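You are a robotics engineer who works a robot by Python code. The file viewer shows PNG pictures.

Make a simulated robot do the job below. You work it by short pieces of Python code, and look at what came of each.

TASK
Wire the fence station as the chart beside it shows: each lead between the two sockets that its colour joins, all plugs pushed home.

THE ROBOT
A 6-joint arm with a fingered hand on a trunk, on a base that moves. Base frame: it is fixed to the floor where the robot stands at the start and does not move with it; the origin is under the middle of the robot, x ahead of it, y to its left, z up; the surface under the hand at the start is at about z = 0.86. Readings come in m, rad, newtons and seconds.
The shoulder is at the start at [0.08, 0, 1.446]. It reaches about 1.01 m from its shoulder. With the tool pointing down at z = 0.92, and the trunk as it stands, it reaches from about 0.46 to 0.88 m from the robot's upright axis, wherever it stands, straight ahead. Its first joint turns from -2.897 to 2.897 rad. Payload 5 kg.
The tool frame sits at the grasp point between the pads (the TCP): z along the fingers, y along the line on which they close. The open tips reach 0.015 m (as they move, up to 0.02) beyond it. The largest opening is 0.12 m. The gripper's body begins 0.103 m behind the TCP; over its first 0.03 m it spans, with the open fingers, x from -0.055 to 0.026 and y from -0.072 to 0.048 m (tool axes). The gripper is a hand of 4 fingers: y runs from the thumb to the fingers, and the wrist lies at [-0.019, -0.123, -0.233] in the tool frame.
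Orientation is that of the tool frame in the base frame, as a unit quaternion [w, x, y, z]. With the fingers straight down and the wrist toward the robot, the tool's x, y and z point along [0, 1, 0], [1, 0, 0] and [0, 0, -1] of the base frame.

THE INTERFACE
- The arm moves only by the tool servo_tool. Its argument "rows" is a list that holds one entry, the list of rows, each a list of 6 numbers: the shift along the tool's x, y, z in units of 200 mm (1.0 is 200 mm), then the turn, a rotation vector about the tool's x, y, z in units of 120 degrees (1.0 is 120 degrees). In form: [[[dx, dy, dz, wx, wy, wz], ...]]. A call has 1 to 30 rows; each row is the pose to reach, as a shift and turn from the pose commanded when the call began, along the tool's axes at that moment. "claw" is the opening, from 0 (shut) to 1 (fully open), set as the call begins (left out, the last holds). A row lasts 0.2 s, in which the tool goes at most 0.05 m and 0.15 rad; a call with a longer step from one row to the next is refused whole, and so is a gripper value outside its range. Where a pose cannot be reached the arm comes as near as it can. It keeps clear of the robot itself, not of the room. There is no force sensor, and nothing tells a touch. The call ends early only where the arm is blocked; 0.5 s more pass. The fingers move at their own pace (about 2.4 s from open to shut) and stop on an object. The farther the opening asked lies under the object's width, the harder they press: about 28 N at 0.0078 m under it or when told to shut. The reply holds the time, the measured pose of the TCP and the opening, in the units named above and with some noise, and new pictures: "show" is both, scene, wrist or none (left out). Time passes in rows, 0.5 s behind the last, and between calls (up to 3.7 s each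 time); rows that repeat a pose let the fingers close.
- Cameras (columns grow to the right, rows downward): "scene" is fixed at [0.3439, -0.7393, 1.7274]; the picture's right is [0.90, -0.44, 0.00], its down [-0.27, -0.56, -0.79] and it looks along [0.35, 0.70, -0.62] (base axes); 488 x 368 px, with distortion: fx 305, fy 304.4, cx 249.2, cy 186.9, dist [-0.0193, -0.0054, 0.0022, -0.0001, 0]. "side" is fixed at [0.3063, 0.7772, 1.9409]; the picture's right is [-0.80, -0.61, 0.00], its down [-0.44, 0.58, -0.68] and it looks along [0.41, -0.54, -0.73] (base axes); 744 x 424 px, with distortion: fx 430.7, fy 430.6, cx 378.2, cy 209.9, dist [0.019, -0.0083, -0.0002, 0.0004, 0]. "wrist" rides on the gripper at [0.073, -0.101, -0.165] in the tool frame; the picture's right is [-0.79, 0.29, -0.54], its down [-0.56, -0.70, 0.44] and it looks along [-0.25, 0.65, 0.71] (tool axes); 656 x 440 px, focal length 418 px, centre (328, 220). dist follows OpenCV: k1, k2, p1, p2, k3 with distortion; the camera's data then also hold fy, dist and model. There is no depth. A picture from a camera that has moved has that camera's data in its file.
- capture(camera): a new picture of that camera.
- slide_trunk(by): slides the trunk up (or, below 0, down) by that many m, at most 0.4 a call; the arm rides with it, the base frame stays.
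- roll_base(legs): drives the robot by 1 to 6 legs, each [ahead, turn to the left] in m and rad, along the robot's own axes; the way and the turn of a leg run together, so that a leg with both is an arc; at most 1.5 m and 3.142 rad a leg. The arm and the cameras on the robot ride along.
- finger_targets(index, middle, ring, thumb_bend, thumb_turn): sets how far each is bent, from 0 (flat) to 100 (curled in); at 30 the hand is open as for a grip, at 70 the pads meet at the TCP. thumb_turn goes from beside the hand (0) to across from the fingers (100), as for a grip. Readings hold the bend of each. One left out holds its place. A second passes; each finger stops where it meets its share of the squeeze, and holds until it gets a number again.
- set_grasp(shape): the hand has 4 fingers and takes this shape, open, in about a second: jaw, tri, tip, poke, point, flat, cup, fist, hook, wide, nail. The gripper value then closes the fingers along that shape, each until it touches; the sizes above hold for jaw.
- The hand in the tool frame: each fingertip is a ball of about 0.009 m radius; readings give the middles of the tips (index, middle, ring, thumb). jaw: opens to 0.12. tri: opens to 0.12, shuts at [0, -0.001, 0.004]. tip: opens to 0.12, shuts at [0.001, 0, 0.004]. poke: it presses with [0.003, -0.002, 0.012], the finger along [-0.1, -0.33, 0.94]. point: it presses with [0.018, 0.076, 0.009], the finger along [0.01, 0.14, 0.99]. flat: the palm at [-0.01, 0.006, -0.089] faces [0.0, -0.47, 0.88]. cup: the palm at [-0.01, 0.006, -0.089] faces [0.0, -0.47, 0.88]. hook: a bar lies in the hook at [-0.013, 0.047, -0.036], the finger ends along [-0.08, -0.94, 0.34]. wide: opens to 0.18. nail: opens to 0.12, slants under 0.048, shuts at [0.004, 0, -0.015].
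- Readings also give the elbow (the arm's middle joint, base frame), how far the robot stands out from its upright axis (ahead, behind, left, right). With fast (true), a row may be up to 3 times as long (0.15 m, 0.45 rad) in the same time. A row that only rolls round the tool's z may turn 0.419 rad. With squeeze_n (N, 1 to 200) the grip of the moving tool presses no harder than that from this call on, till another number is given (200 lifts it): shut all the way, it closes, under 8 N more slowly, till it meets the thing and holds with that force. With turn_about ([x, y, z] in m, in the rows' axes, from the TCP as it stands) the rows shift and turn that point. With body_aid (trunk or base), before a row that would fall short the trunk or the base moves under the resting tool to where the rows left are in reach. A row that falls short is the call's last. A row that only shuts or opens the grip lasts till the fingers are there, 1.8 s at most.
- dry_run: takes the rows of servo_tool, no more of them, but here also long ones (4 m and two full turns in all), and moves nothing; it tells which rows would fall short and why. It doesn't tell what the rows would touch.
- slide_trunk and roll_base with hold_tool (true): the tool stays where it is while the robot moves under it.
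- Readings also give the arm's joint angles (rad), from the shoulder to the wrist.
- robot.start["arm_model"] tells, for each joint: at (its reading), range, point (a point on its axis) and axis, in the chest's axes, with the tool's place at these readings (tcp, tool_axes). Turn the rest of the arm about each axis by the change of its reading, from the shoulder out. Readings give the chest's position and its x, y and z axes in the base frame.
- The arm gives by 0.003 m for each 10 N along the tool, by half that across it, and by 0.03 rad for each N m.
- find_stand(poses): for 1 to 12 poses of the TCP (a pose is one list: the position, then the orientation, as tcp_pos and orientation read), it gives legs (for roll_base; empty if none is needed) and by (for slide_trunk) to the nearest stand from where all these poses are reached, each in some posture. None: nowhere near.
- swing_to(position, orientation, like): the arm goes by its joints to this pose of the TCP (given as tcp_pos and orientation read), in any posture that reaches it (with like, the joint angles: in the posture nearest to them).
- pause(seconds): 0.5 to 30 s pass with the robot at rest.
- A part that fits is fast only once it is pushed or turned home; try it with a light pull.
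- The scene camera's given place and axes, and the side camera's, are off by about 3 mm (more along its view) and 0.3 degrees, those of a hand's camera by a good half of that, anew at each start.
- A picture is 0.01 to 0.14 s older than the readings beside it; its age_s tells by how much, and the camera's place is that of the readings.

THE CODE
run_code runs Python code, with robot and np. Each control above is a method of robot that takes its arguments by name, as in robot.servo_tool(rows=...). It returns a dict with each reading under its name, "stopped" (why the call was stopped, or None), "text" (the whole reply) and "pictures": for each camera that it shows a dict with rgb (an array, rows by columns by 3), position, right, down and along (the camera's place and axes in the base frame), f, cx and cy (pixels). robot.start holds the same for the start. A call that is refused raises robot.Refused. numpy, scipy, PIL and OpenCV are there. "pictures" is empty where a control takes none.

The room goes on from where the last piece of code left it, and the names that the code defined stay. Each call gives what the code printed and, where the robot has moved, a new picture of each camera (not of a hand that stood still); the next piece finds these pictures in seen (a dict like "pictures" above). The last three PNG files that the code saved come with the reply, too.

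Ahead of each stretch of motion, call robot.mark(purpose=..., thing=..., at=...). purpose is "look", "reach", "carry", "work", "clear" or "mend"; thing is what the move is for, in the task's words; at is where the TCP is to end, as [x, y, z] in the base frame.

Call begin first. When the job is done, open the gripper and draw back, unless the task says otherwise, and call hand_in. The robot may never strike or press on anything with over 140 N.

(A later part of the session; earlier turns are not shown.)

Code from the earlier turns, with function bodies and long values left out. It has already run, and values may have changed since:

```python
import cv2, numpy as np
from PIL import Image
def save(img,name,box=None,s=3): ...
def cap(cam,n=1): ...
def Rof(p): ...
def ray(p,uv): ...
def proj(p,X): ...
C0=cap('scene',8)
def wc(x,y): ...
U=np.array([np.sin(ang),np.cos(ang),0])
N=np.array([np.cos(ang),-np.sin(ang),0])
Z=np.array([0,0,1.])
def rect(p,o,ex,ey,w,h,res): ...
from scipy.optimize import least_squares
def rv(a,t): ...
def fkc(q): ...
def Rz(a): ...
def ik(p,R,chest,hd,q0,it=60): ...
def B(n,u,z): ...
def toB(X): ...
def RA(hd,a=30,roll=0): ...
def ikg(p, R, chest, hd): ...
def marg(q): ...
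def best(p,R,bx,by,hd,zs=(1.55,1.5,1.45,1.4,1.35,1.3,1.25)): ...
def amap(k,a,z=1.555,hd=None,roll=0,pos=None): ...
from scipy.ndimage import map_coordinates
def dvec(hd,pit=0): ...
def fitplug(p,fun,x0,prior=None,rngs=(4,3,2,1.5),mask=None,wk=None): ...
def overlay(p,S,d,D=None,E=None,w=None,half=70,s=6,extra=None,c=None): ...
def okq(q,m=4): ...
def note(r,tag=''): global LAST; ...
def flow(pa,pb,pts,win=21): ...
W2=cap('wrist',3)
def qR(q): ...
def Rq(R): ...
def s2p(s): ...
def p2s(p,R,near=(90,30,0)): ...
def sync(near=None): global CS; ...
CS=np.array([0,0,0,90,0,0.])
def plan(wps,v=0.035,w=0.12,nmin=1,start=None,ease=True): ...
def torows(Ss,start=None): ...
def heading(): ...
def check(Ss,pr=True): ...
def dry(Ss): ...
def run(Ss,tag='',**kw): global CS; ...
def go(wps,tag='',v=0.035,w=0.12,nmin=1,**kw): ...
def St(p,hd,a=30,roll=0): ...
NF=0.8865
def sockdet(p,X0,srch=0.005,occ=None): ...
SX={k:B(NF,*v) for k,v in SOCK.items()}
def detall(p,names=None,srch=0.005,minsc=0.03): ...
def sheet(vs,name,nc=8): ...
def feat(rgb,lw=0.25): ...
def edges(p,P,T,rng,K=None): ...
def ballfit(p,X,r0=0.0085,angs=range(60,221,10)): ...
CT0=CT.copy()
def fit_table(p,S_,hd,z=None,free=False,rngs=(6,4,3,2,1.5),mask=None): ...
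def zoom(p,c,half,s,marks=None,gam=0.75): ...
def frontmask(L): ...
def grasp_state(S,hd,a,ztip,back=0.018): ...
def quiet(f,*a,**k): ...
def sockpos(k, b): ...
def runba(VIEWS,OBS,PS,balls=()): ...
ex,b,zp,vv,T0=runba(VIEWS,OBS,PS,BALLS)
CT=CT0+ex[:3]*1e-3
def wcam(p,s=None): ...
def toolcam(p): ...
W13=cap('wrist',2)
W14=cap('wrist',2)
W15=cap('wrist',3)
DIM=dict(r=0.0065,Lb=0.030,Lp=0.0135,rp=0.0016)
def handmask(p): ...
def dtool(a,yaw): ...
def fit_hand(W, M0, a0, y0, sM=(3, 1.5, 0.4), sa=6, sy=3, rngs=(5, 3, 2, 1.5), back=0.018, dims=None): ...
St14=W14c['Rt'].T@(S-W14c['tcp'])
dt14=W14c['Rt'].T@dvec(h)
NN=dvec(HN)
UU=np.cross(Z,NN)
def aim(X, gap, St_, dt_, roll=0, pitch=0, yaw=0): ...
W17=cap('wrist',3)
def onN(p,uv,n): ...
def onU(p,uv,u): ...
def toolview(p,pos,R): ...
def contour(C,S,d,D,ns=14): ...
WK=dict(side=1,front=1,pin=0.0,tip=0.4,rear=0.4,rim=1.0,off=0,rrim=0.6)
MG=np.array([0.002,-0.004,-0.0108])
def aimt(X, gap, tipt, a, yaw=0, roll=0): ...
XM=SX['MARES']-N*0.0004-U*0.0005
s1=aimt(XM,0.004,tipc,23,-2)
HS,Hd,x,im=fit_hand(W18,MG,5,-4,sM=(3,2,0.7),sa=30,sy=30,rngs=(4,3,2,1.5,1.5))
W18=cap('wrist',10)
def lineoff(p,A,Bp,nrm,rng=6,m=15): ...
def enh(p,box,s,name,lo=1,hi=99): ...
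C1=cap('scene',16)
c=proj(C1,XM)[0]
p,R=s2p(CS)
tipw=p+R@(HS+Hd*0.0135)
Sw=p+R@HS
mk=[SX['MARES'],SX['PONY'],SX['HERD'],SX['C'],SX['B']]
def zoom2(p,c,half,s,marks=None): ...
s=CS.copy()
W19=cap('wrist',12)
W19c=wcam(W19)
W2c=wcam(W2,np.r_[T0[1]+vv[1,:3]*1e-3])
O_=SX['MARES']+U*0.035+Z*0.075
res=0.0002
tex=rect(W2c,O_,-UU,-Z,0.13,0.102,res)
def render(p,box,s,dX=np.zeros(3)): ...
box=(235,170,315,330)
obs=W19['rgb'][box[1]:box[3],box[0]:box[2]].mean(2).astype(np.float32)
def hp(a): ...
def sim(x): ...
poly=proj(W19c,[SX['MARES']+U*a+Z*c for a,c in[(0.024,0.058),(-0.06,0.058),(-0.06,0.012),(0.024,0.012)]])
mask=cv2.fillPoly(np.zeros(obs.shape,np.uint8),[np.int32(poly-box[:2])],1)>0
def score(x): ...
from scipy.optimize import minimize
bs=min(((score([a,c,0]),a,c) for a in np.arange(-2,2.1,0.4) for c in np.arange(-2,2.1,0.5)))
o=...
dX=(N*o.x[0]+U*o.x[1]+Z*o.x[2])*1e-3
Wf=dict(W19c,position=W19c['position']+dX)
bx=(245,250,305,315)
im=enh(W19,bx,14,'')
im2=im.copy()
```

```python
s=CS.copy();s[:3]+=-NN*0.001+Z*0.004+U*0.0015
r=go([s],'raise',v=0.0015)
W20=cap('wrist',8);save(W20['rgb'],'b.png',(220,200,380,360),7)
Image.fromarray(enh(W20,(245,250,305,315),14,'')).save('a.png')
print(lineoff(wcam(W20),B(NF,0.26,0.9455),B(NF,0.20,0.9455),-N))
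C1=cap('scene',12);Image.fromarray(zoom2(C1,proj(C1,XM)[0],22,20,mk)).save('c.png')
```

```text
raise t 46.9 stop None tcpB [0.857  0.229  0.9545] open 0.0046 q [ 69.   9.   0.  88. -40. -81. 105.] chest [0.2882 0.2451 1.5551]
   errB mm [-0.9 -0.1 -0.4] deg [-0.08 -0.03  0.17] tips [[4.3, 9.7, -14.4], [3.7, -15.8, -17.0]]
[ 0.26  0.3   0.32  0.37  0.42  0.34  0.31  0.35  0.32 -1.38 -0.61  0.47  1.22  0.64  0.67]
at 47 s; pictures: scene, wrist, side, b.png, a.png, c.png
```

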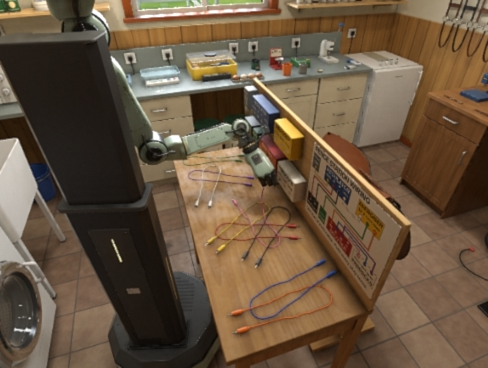

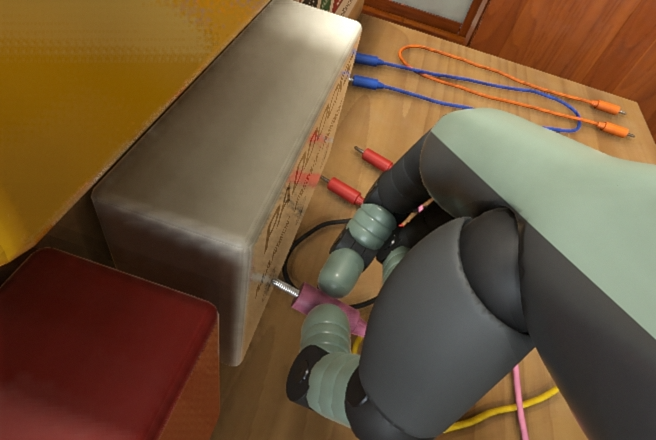

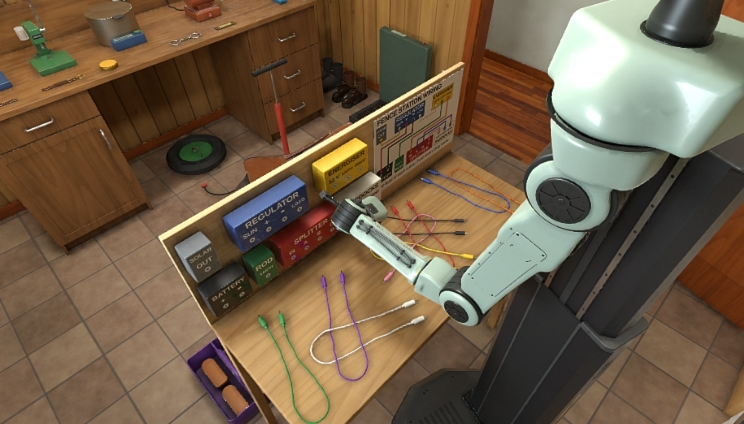

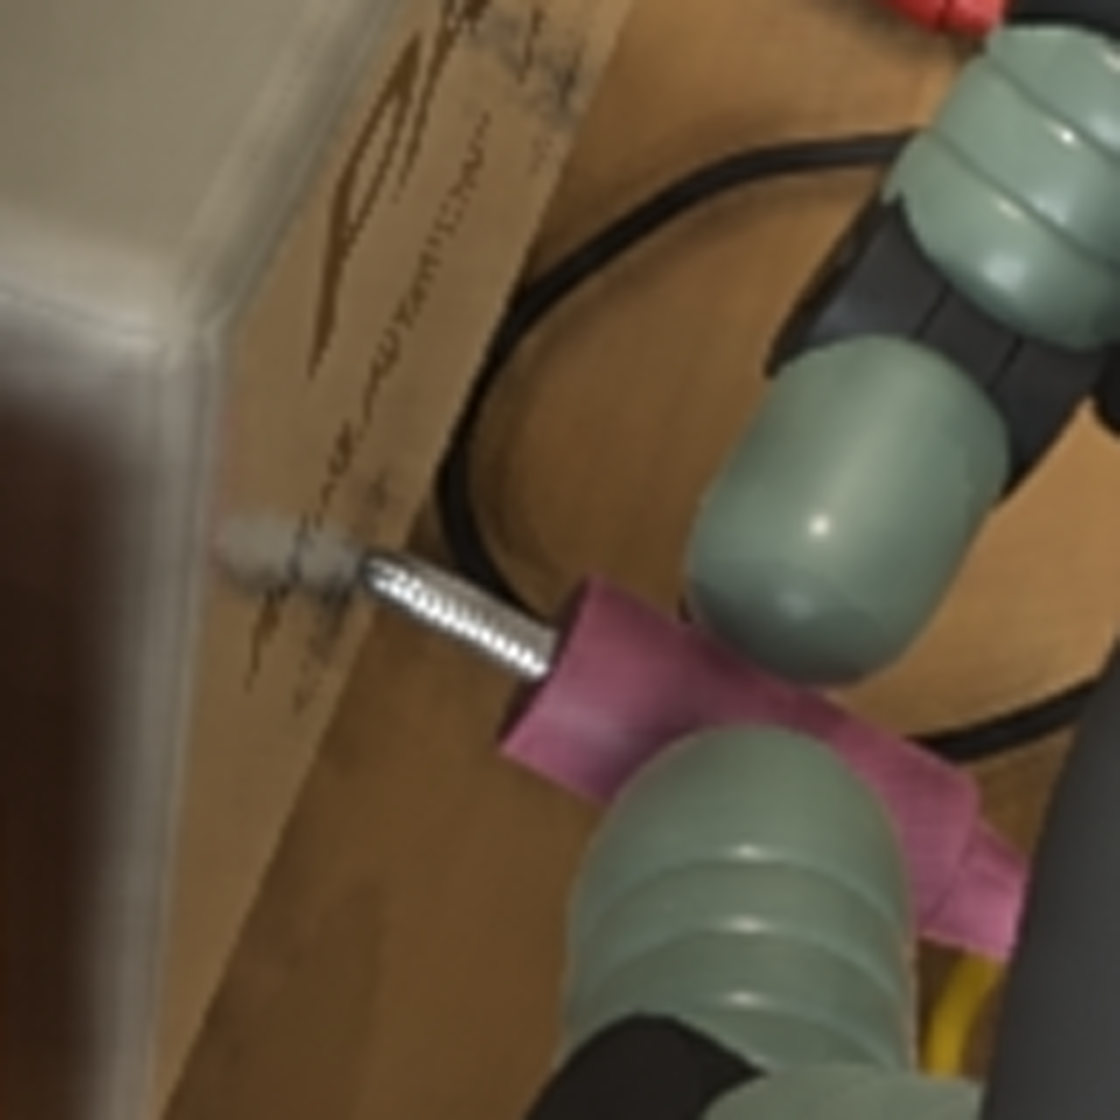

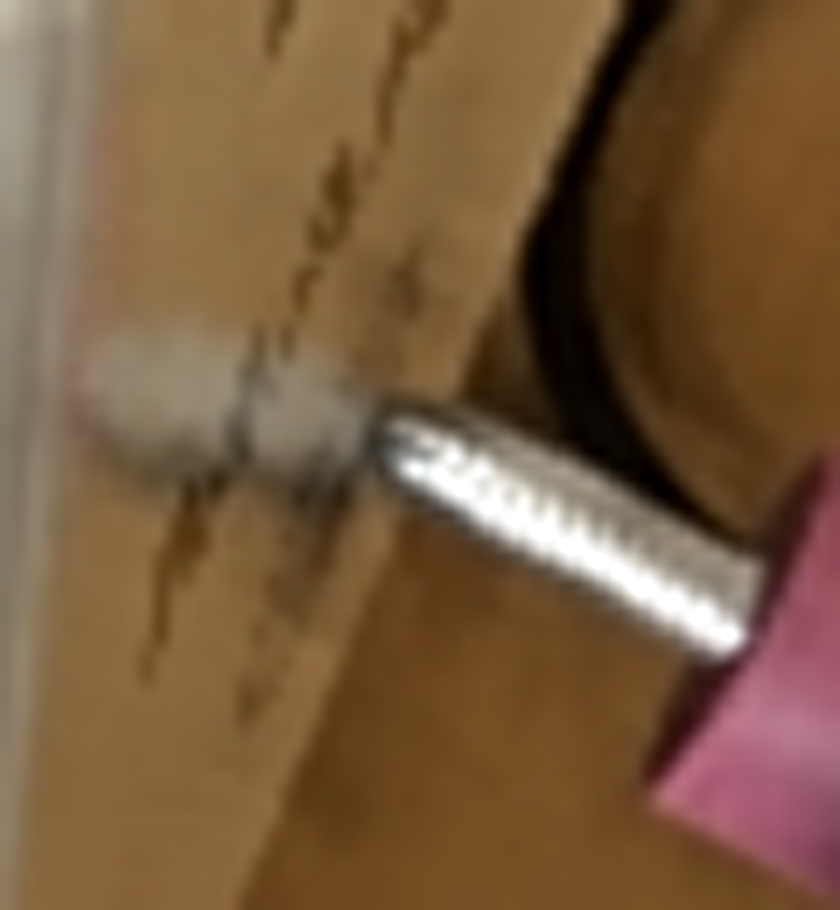

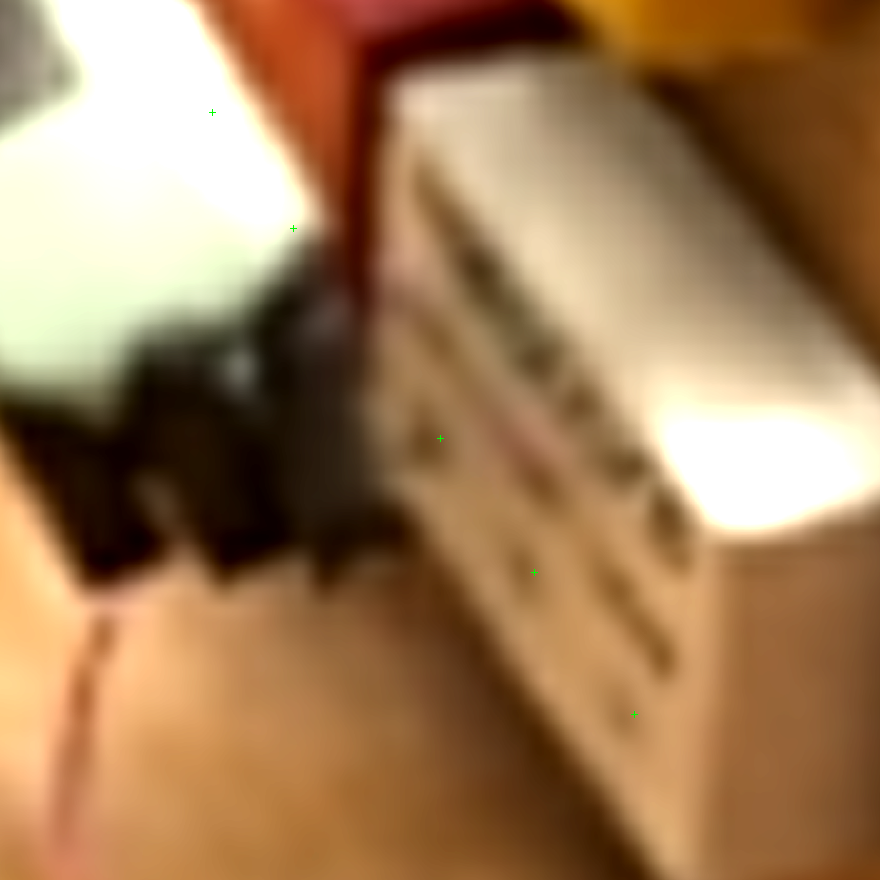

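```python
for nm,W_,s_ in [('W18',W18,s1),('W20',W20,CS)]:
    w=wcam(W_,s_);print(nm,'socket in tool',(w['Rt'].T@(SX['MARES']-w['tcp'])*1e3).round(1),'dist',np.linalg.norm(SX['MARES']-w['position']))
print('tip',(HS+Hd*0.0135)*1e3,np.linalg.norm(HS+Hd*0.0135-CT))
def width(W_,S,d,ss):
    p=toolcam(W_);C=p['position'];v=(C-S)-((C-S)@d)*d;v/=np.linalg.norm(v);e=np.cross(d,v);out=[]
    for s in ss:
        P=np.array([S+s*d+0.0065*e,S+s*d-0.0065*e]);E,n_,st=edges(p,P,np.array([e,-e]),3)
        out.append(13*((E[0]-E[1])@n_[0])/((proj(p,P)[0]-proj(p,P)[1])@n_[0]))
    return np.round(out,2)
ss=[-0.002,-0.003,-0.004,-0.005,-0.006]
print('W13',width(W13,St14+np.array([0,0.0008,0]),dt14,ss))
print('W14',width(W14,St14,dt14,ss));print('W15',width(W15,np.array([.0179,-.0029,-.0038]),dtool(25,-4),ss))
print('W17',width(W17,np.array([.020,-.0054,-.0088]),dtool(5,-4.3),ss));print('W18',width(W18,np.array([.0194,-.0054,-.0088]),dtool(5,-4.3),ss))
ims=[]
for W_ in(W17,W18,W19,W20):
    ims.append(enh(W_,(280,270,380,350),8,'',0.5,97))
sheet(ims,'a.png',2)
```

```text
W18 socket in tool [36.  -6.4 -4.9] dist 0.18876967073808243
W20 socket in tool [31.  -4.7 -2.2] dist 0.19295507245604143
tip [32.7959 -6.4589 -7.6576] 0.1870957763879602
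W13 [12.9  12.8  13.2  13.26 13.34]
W14 [12.86 12.87 12.73 13.4  13.41]
W15 [12.91 13.   12.98 12.95 12.91]
W17 [12.99 12.98 12.96 12.96 12.98]
W18 [12.98 12.98 12.97 13.15 12.99]
at 47 s; pictures: a.png
```

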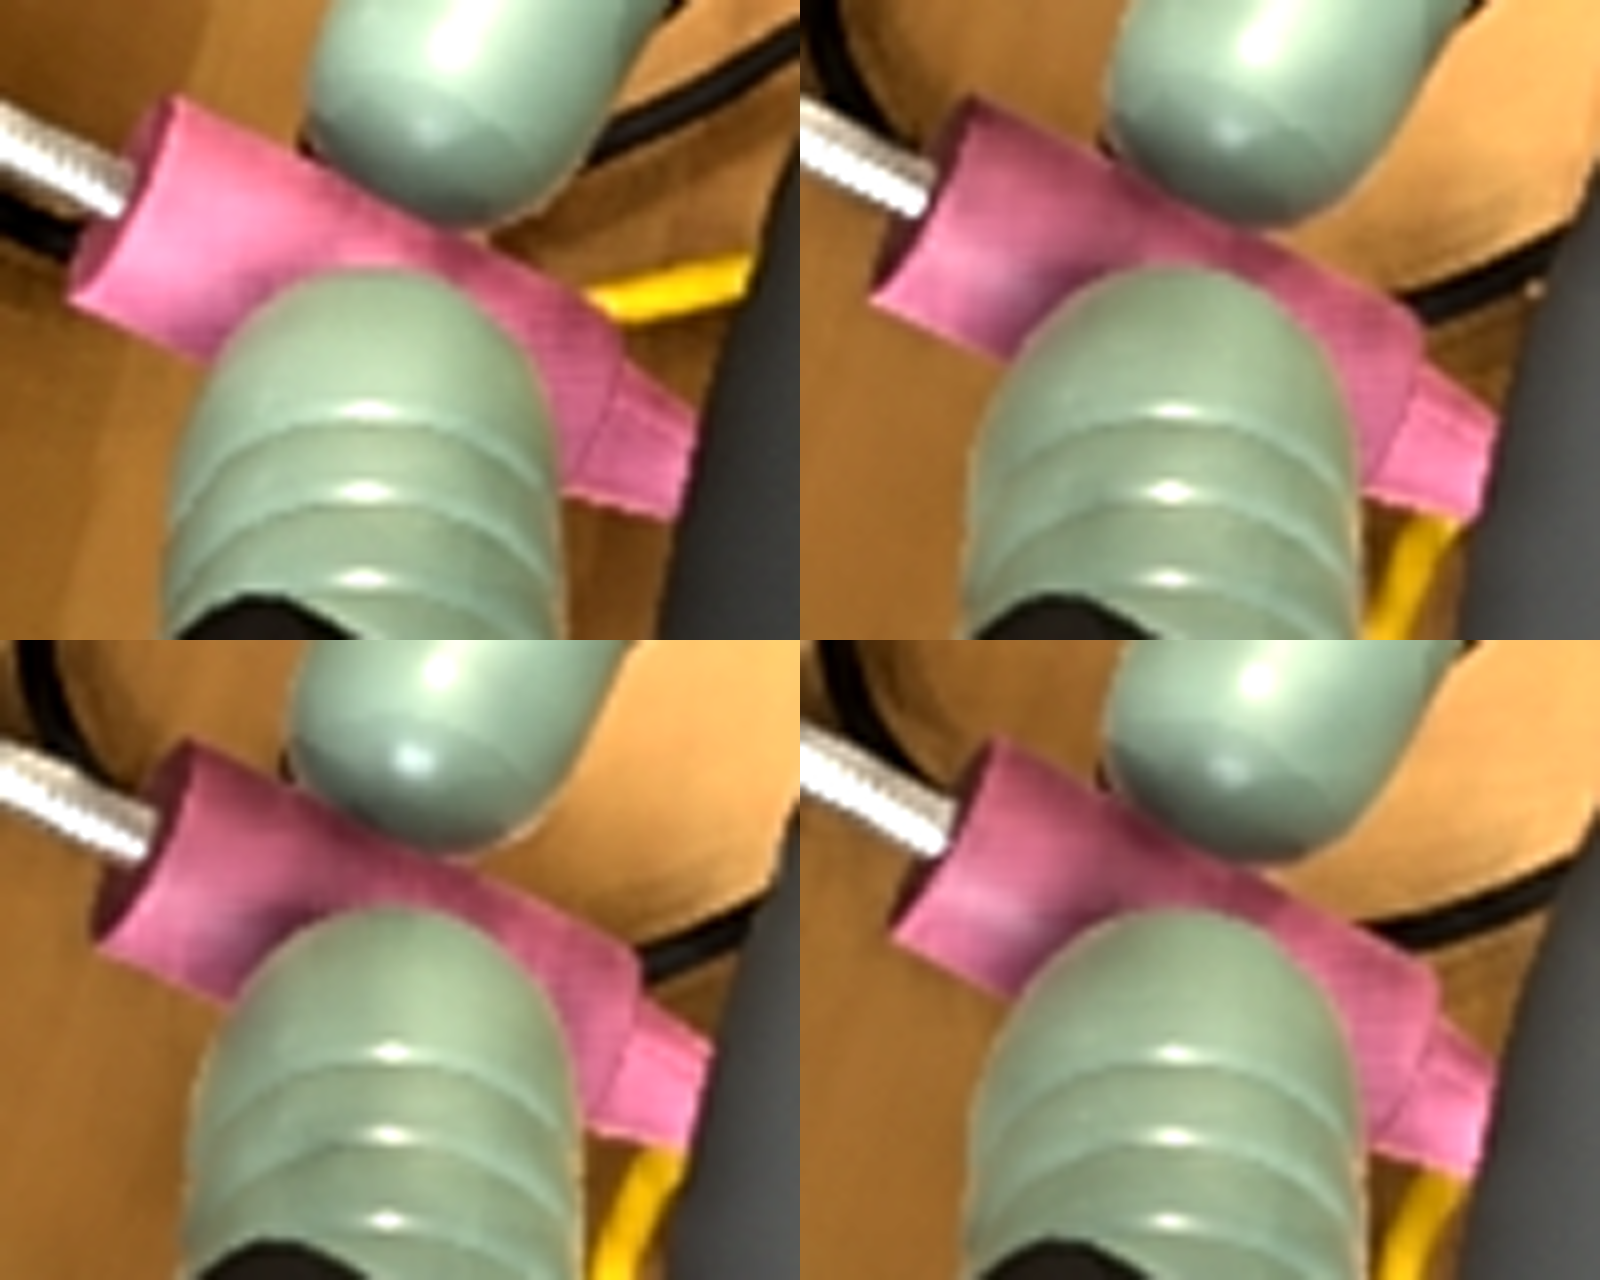

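```python
def pin_state(Xp,hd,a,roll=0,P_=None):
    P_=MG if P_ is None else P_
    return St(Xp-RA(hd,a,roll)@P_,hd,a,roll)
p,R=s2p(CS);Xp=p+R@MG
sA=pin_state(Xp+Z*0.004+NN*0.0008,CS[3],25);sB=pin_state(Xp+Z*0.0085+NN*0.0003,CS[3],27);sC=pin_state(Xp+Z*0.0075-NN*0.006,CS[3],27)
r=run([(CS+sA)/2,sA,(sA+sB)/2,sB,sB,(sB+sC)/2,sC],'level')
W21=cap('wrist',6);save(W21['rgb'],'b.png',(220,200,380,360),7)
```

```text
level t 49.0 stop None tcpB [0.8522 0.2291 0.962 ] open 0.0044 q [ 69.   6.   0.  91. -41. -79. 107.] chest [0.2883 0.245  1.5551]
   errB mm [-0.5  0.1 -0.6] deg [0.04 0.32 0.01] tips [[4.3, 9.7, -14.4], [4.0, -16.2, -16.3]]
at 49 s; pictures: scene, wrist, side, b.png
```

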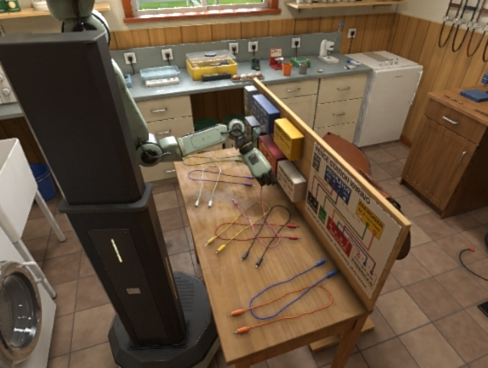

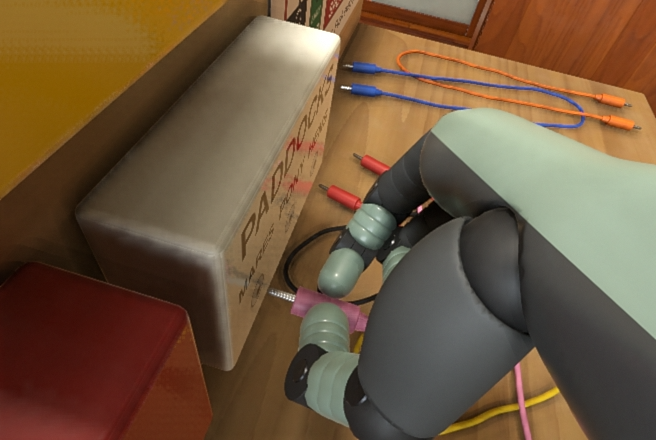

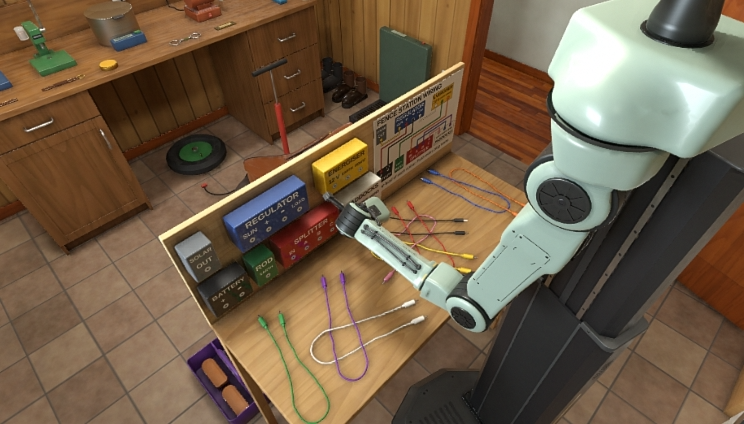

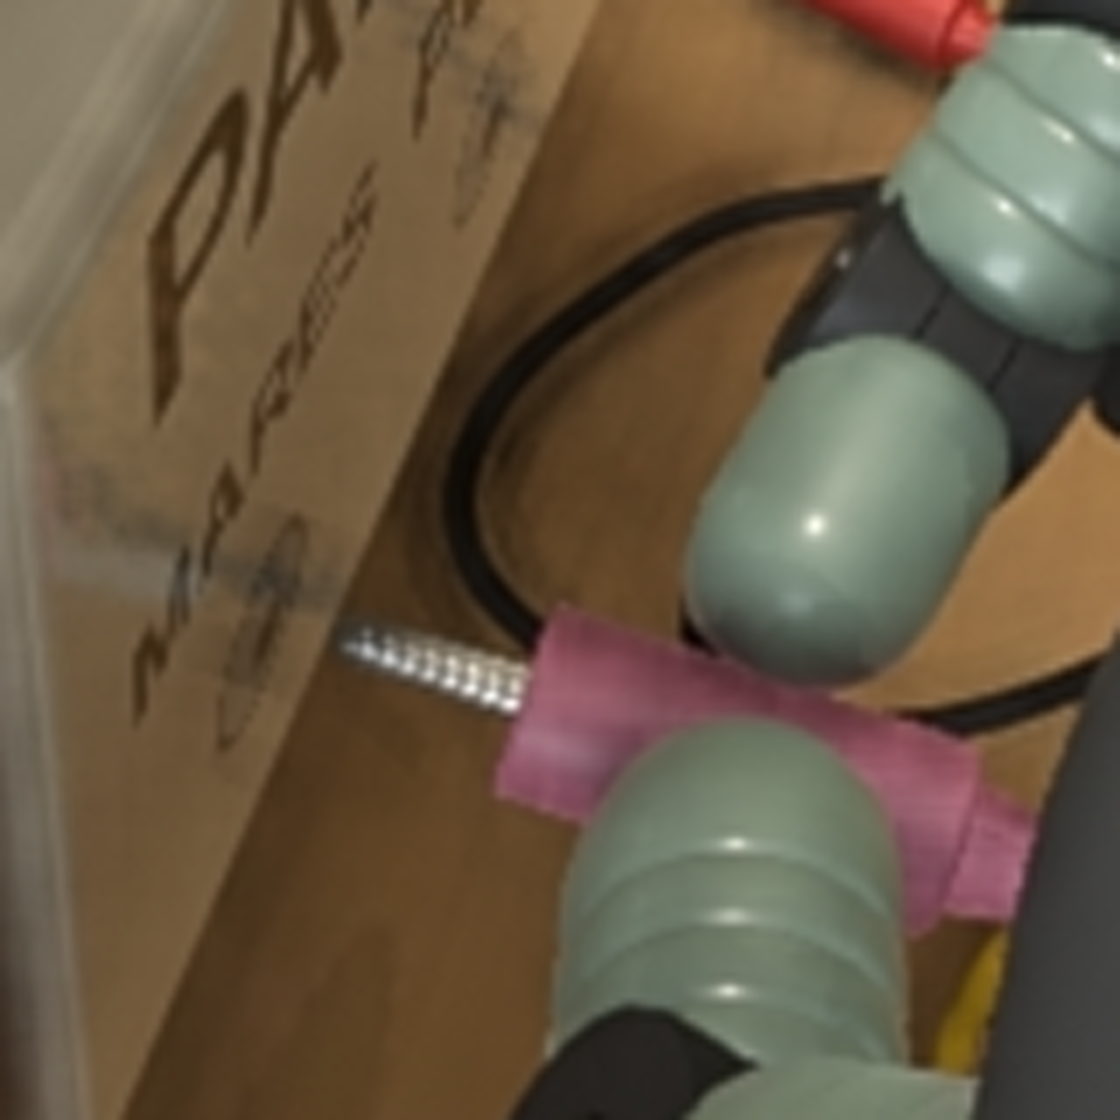

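```python
def edges(p,P,T,rng,K=None):
    def F(lw):
        key='_f%g'%lw
        if key not in p: p[key]=feat(p['rgb'],lw)
        return p[key]
    uv=proj(p,P);n_=proj(p,P+T*0.0005)-uv;n_/=np.linalg.norm(n_,axis=1)[:,None]
    tg=np.c_[-n_[:,1],n_[:,0]]
    ss=np.arange(-rng-1,rng+1.01,0.25);prof=0;im=F(1.0)
    for o in(-0.7,0,0.7):
        xy=uv[:,None,:]+ss[None,:,None]*n_[:,None,:]+o*tg[:,None,:]
        prof=prof+np.stack([map_coordinates(im[...,c],[xy[...,1],xy[...,0]],order=1,mode='nearest') for c in range(4)],-1)/3
    D=prof[:,6:]-prof[:,:-6];s2=ss[3:-3]
    g=np.linalg.norm(D*[1,1,1,p.get('lw',0.25)],axis=2)
    if K is not None:
        for k in range(len(P)):
            if K[k]=='rim': g[k]=np.maximum(-D[k,:,3],0)
            if K[k] in('rrim','tip'): g[k]=np.linalg.norm(D[k],axis=1)
    i=(g*np.exp(-0.5*(s2/(rng*1.2))**2)).argmax(1);off=[];st=[]
    for k in range(len(P)):
        lo,hi=max(i[k]-4,0),min(i[k]+5,len(s2));w=np.maximum(g[k,lo:hi]-0.6*g[k,i[k]],0)
        off.append((w*s2[lo:hi]).sum()/(w.sum()+1e-9));st.append(g[k,i[k]])
    return uv+np.array(off)[:,None]*n_,n_,np.array(st)
def fitplug(p,fun,x0,prior=None,rngs=(4,3,2,1.5),mask=None,wk=None):
    wk=wk or WK;x=np.array(x0,float)
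    for rng in rngs:
        S,d,D=fun(x);P,T,K=contour(p['position'],S,d,D)
        E,n_,st=edges(p,P,T,rng,K)
        w=np.array([wk[k] for k in K])*np.clip(st/25,0,1)
        if mask is not None: w=w*mask(P,K,S,d)
        def res(x):
            S,d,D=fun(x);P,_,_=contour(p['position'],S,d,D)
            r=((proj(p,P)-E)*n_).sum(1)*w/0.3
            r=np.sign(r)*np.sqrt(2*np.log1p(r*r/2))
            return np.r_[r,prior(x)] if prior else r
        o=least_squares(res,x,x_scale=1.0,max_nfev=25);x=o.x
    return x,E,w,np.sqrt(np.sum(o.fun**2)/np.sum(w**2))
def handmask(p):
    rgb=p['rgb'].astype(float)
    def m(P,K,S,d):
        uv=proj(p,P);ok=uv[:,0]<366
        th=np.array(p.get('thumb',(0.003,-0.016,-0.0163)));c=proj(p,th)[0]
        # thumb: ball and the link below it
        dy=np.minimum(uv[:,1]-c[1],0);dist=np.hypot(uv[:,0]-c[0]+0.05*np.maximum(uv[:,1]-c[1],0),dy)
        return (ok&(dist>27)).astype(float)
    return m
def fit_hand(W,M0,a0,y0,sM=(3,1.5,0.5),sa=25,sy=10,rngs=(5,3,2,1.5,1.5),back=0.018,thumb=None,lw=None,pr=True):
    p=toolcam(W);p['thumb']=LAST['fingertips'][3] if thumb is None else thumb
    if lw is not None:p['lw']=lw
    p['_f1']=W.setdefault('_f1',feat(W['rgb'],1.0))
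    d0=dtool(a0,0);e=np.array([0,1.,0]);v=np.cross(d0,e);D=DIM
    def fun(x):
        d=dtool(x[3],x[4]);return M0+(x[0]*d0+x[1]*e+x[2]*v)*1e-3+back*d,d,dict(D,Lp=D['Lp']+x[5]*1e-3)
    x,E,w,err=fitplug(p,fun,[0,0,0,a0,y0,0],rngs=rngs,mask=handmask(p),prior=lambda x:np.r_[x[:3]/sM,(x[3]-a0)/sa,(x[4]-y0)/sy,x[5]/0.3])
    S,d,D=fun(x);tip=S+d*DIM['Lp']
    if pr: print('hand: x',x.round(2),'S',(S*1e3).round(1),'tip',(tip*1e3).round(1),'dist %.1f'%(np.linalg.norm(tip-CT)*1e3),'e %.2f'%err)
    return S,d,np.r_[x,err],overlay(p,S,d,D,E,w,half=55,s=5)
MG=np.array([0.0018,-0.003,-0.011]);ims=[]
for W_,a0,y0 in[(W14,25,-2),(W15,25,-4),(W17,5,-4),(W19,2,-8),(W20,9,0),(W21,26,-4)]:
    S,d,x,im=fit_hand(W_,MG,a0,y0);ims.append(im)
    fit_hand(W_,MG,a0+8,y0+3);fit_hand(W_,MG,a0-8,y0-3);print()
sheet(ims,'a.png',3)
o,v=detall(wcam(W21),['MARES','PONY','HERD'],srch=0.012);sheet(v,'b.png')
```

```text
hand: x [-0.28  1.48 -0.65 24.31 -3.01  0.04] S [18.2 -2.5 -4.3] tip [30.5 -3.2  1.2] dist 196.7 e 0.96
hand: x [-0.38  1.46 -0.64 24.46 -2.92  0.05] S [18.2 -2.5 -4.3] tip [30.5 -3.1  1.3] dist 196.8 e 0.96
hand: x [-0.15  1.87 -0.04 18.96 -6.27 -0.11] S [18.6 -3.1 -5.3] tip [31.3 -4.6 -0.9] dist 194.0 e 0.85

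hand: x [-0.16  1.54 -0.04 23.53 -5.19  0.04] S [18.1 -3.1 -3.9] tip [30.4 -4.3  1.4] dist 196.3 e 0.97
hand: x [-0.17  1.53 -0.03 23.64 -5.13  0.05] S [18.1 -3.1 -3.9] tip [30.4 -4.3  1.5] dist 196.4 e 0.98
hand: x [-0.14  1.63  0.1  21.22 -6.55 -0.03] S [18.3 -3.4 -4.5] tip [30.8 -5.   0.4] dist 195.0 e 0.97

hand: x [ 0.47 -1.16  0.46  7.35 -3.01 -0.19] S [20.1 -5.1 -8.2] tip [33.4 -5.8 -6.5] dist 188.3 e 0.86
hand: x [ 0.65 -1.47 -0.03 23.51  6.77 -0.03] S [18.8 -2.3 -3.8] tip [31.1 -0.8  1.6] dist 198.1 e 1.02
hand: x [ 0.41 -1.18  0.49  7.36 -3.01 -0.19] S [20.1 -5.1 -8.2] tip [33.4 -5.8 -6.5] dist 188.2 e 0.87

hand: x [-0.95 -0.07  0.99  6.97 -4.68 -0.41] S [18.6 -4.5 -7.9] tip [32.  -5.6 -6.2] dist 188.9 e 1.25
hand: x [-0.78 -0.16  0.97  7.02 -4.63 -0.42] S [18.7 -4.6 -8. ] tip [32.  -5.7 -6.3] dist 188.7 e 1.26
hand: x [-1.17  0.05  1.02  7.06 -4.66 -0.4 ] S [18.5 -4.4 -7.7] tip [31.9 -5.5 -6. ] dist 189.2 e 1.26

hand: x [-1.33 -1.1   0.65 16.57  4.79 -0.31] S [17.6 -2.6 -5.4] tip [30.5 -1.5 -1.6] dist 195.2 e 1.22
hand: x [-1.2  -1.2   0.67 16.54  4.84 -0.33] S [17.6 -2.7 -5.6] tip [30.5 -1.5 -1.8] dist 195.0 e 1.22
hand: x [-1.48 -0.95  0.7  16.59  4.76 -0.31] S [17.5 -2.5 -5.2] tip [30.4 -1.3 -1.4] dist 195.5 e 1.24

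hand: x [-0.33 -0.78  0.73 21.94 -3.43 -0.25] S [17.9 -4.9 -3.8] tip [30.4 -5.7  1.3] dist 195.5 e 0.98
hand: x [-0.19 -0.79  0.75 21.63 -3.63 -0.27] S [17.9 -4.9 -3.9] tip [30.4 -5.8  1.1] dist 195.3 e 0.99
hand: x [-0.4  -0.76  0.7  21.7  -3.61 -0.26] S [17.9 -4.9 -3.8] tip [30.4 -5.7  1.2] dist 195.4 e 0.97

   MARES [257.5  290.63] [-0.  -2.8 -3.2] 0.03
   PONY [290.08 216.97] [ 0.  -4.3 -2.3] 0.029
   HERD [313.99 163.5 ] [-0.  -4.3 -2.2] 0.016
at 49 s; pictures: a.png, b.png
```

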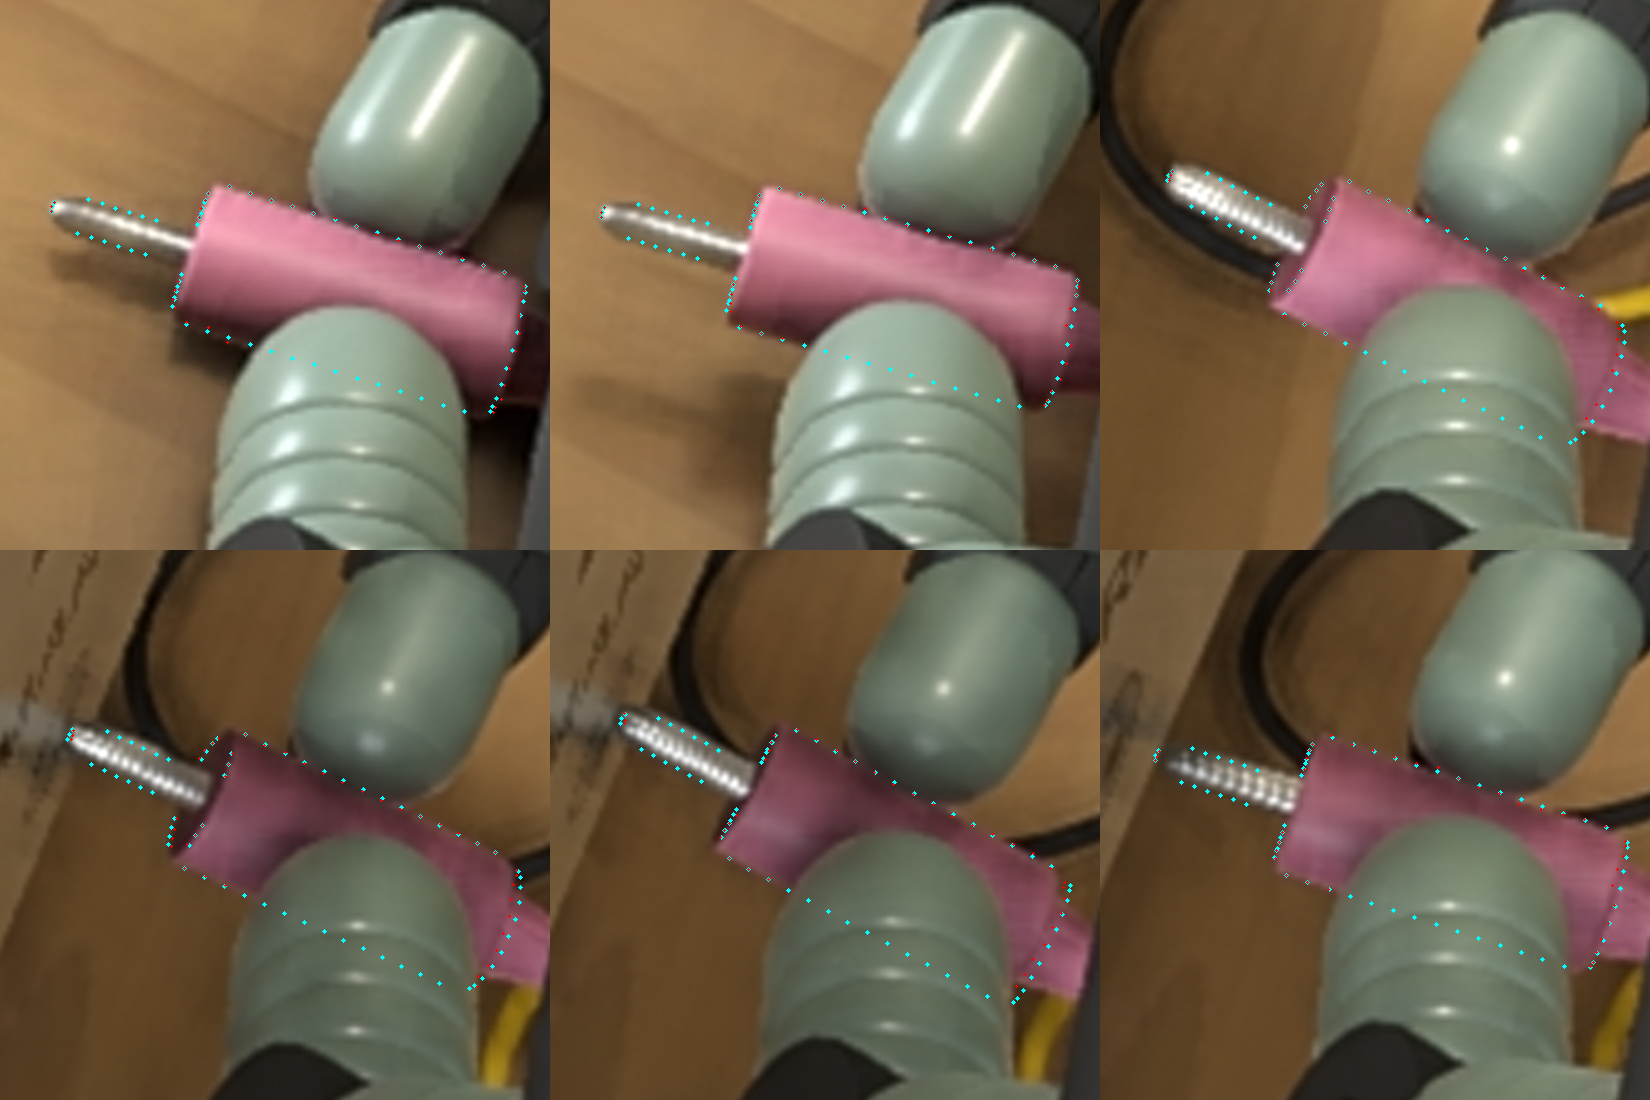

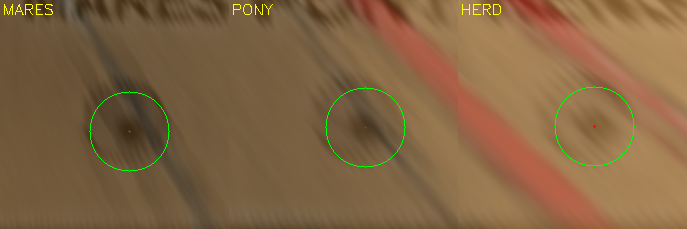

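```python
def unwrap(W,S,d,s0=-0.036,s1=0.018,h=0.010,res=0.00006):
    p=toolcam(W);C=p['position'];M=S-0.015*d;v=(C-M)/np.linalg.norm(C-M);e=np.cross(d,v);e/=np.linalg.norm(e)
    if proj(p,M+e*0.001)[0,1]<proj(p,M)[0,1]: e=-e
    return rect(p,S+s1*d-h*e,-d,e,s1-s0,2*h,res)
ims=[]
for W_,a0,y0 in[(W14,25,-2),(W15,25,-4),(W21,26,-4),(W20,9,0),(W17,5,-4),(W19,2,-8)]:
    S,d,x,im=fit_hand(W_,MG,a0,y0,pr=False);u=unwrap(W_,S,d).astype(np.float32);u=np.clip(u/np.percentile(u,95)*230,0,255).astype(np.uint8);ims.append(u)
sheet(ims,'a.png',2)
```

```text
at 49 s; pictures: a.png
```

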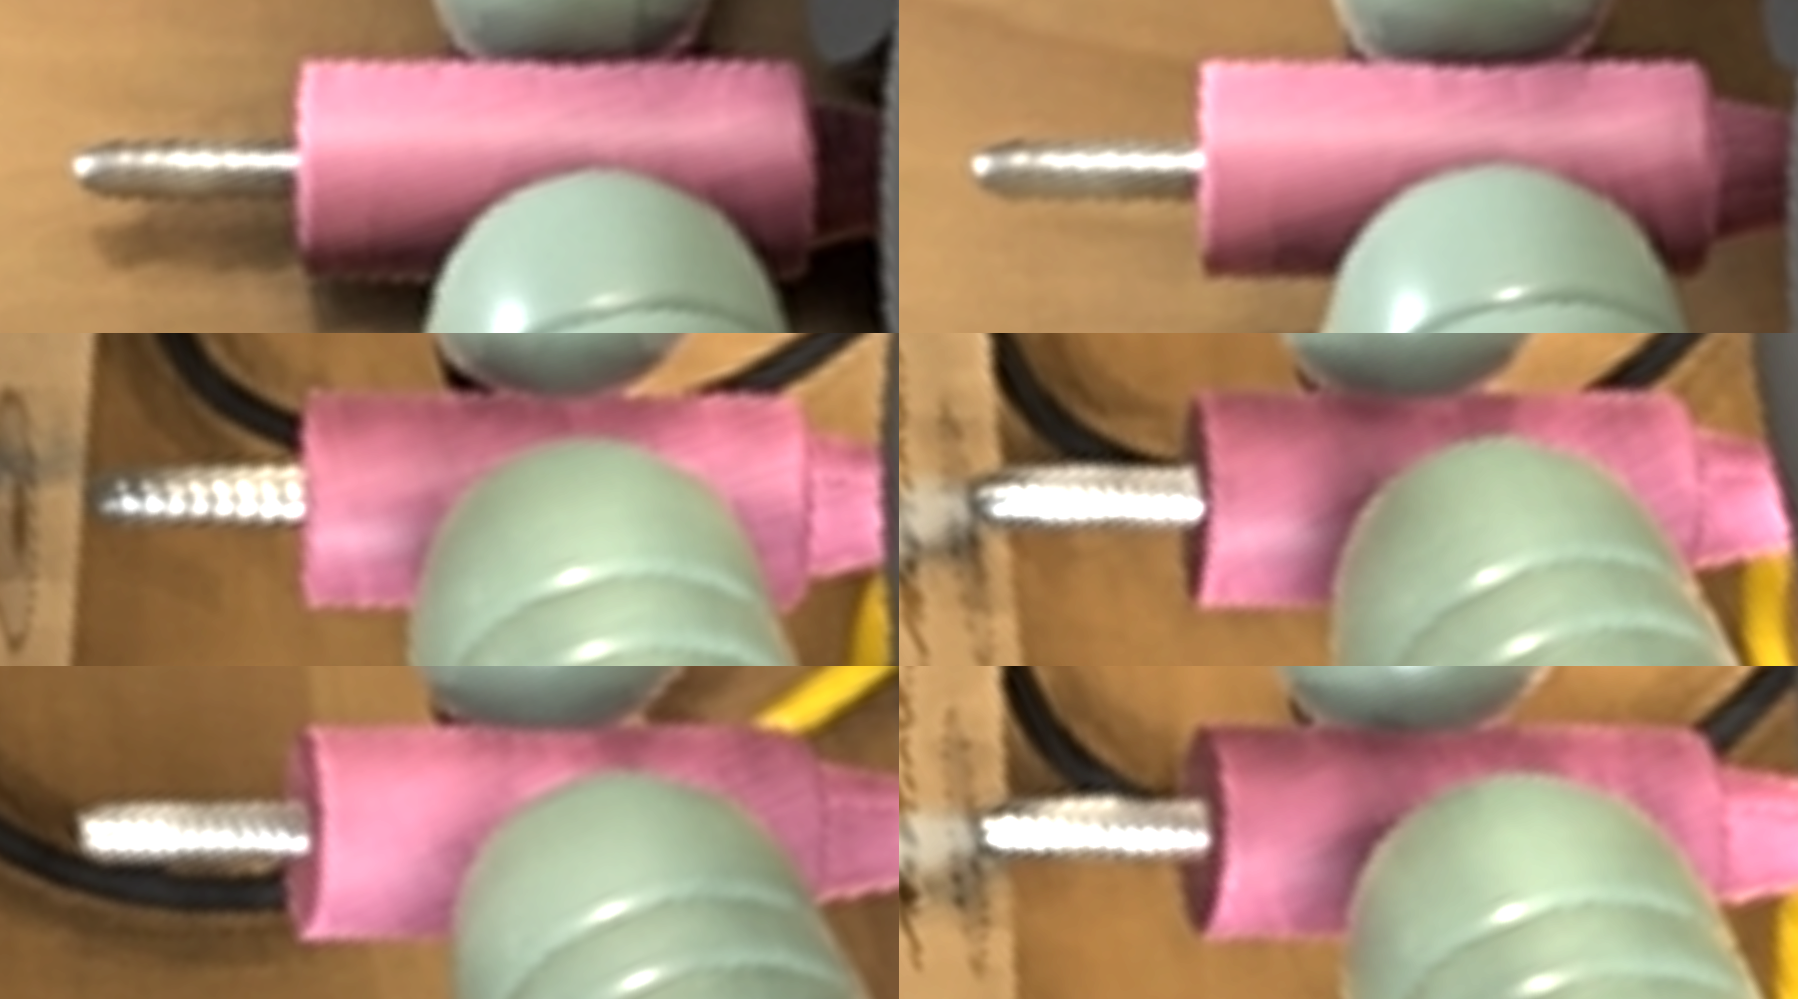

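```python
def sock_tool(W,uv,k,s=None):
    # socket in the tool frame: direction from the picture, distance from the poses
    w=wcam(W,s);pm=(w['tcp']+np.array(LAST['tcp_pos'])+(W['position']-w['Rt']@CT0))/3+0
    dist=np.linalg.norm(SX[k]-(pm+w['Rt']@CT));return CT+ray(toolcam(W),uv)*dist,w,dist
HS,Hd,x,im=fit_hand(W21,MG,23.2,-2.7,sa=0.3)
Xt,w,dist=sock_tool(W21,(256.9,289.9),'MARES');Xw=w['tcp']+w['Rt']@Xt;print(Xt*1e3,dist,toB(Xw-SX['MARES'])*1e3)
tipt=HS+Hd*0.0135
s1=aimt(Xw,0.003,tipt,24.5,-2.5);print(toB(s1[:3]-CS[:3])*1e3)
r=go([s1],'at hole',v=0.002)
W22=cap('wrist',8);save(W22['rgb'],'b.png',(220,200,380,360),7)
HS2,Hd2,x,im=fit_hand(W22,MG,23.2,-2.7)
def ringov(W,uv,tipt,bx=(235,250,305,325),s=12):
    im=enh(W,bx,s,'',1,96);im2=im.copy();w=wcam(W);X=w['position']+ray(w,uv)*np.linalg.norm(tipt-CT)
    f=lambda uv:(int((uv[0]+.5-bx[0])*s),int((uv[1]+.5-bx[1])*s))
    for t in np.linspace(0,6.28,30): cv2.circle(im2,f(proj(w,X+0.0084*(np.cos(t)*UU+np.sin(t)*Z))[0]),2,(0,255,0),-1)
    tw=w['tcp']+w['Rt']@tipt
    for g_ in np.arange(0,0.0061,0.001): cv2.circle(im2,f(proj(w,tw+NN*g_)[0]),2,(255,0,0),-1)
    cv2.circle(im2,f(uv),3,(0,255,0),-1)
    return np.hstack([im,im2])
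Image.fromarray(ringov(W22,proj(wcam(W22),Xw)[0],tipt)).save('a.png');print(proj(wcam(W22),Xw))
```

```text
hand: x [-0.45 -0.75  0.74 23.19 -2.75 -0.13] S [17.6 -4.6 -3.4] tip [30.  -5.3  1.9] dist 196.3 e 1.00
[32.3107 -4.1788  8.2089] 0.2017576699521895 [-0.4484 -0.7963  0.7882]
[ 1.3729 -1.023  -3.5138]
at hole t 50.6 stop None tcpB [0.8538 0.2282 0.9589] open 0.0049 q [ 69.   8.   0.  90. -40. -81. 106.] chest [0.288  0.2453 1.5547]
   errB mm [-0.3  0.2 -0.2] deg [0.29 0.18 0.02] tips [[4.3, 9.7, -14.4], [4.4, -15.3, -16.6]]
hand: x [-0.64 -0.91  0.79 25.28 -0.79 -0.03] S [17.2 -4.2 -2.8] tip [29.4 -4.3  2.9] dist 197.8 e 1.06
[[259.7621 287.8529]]
at 51 s; pictures: scene, wrist, side, b.png, a.png
```

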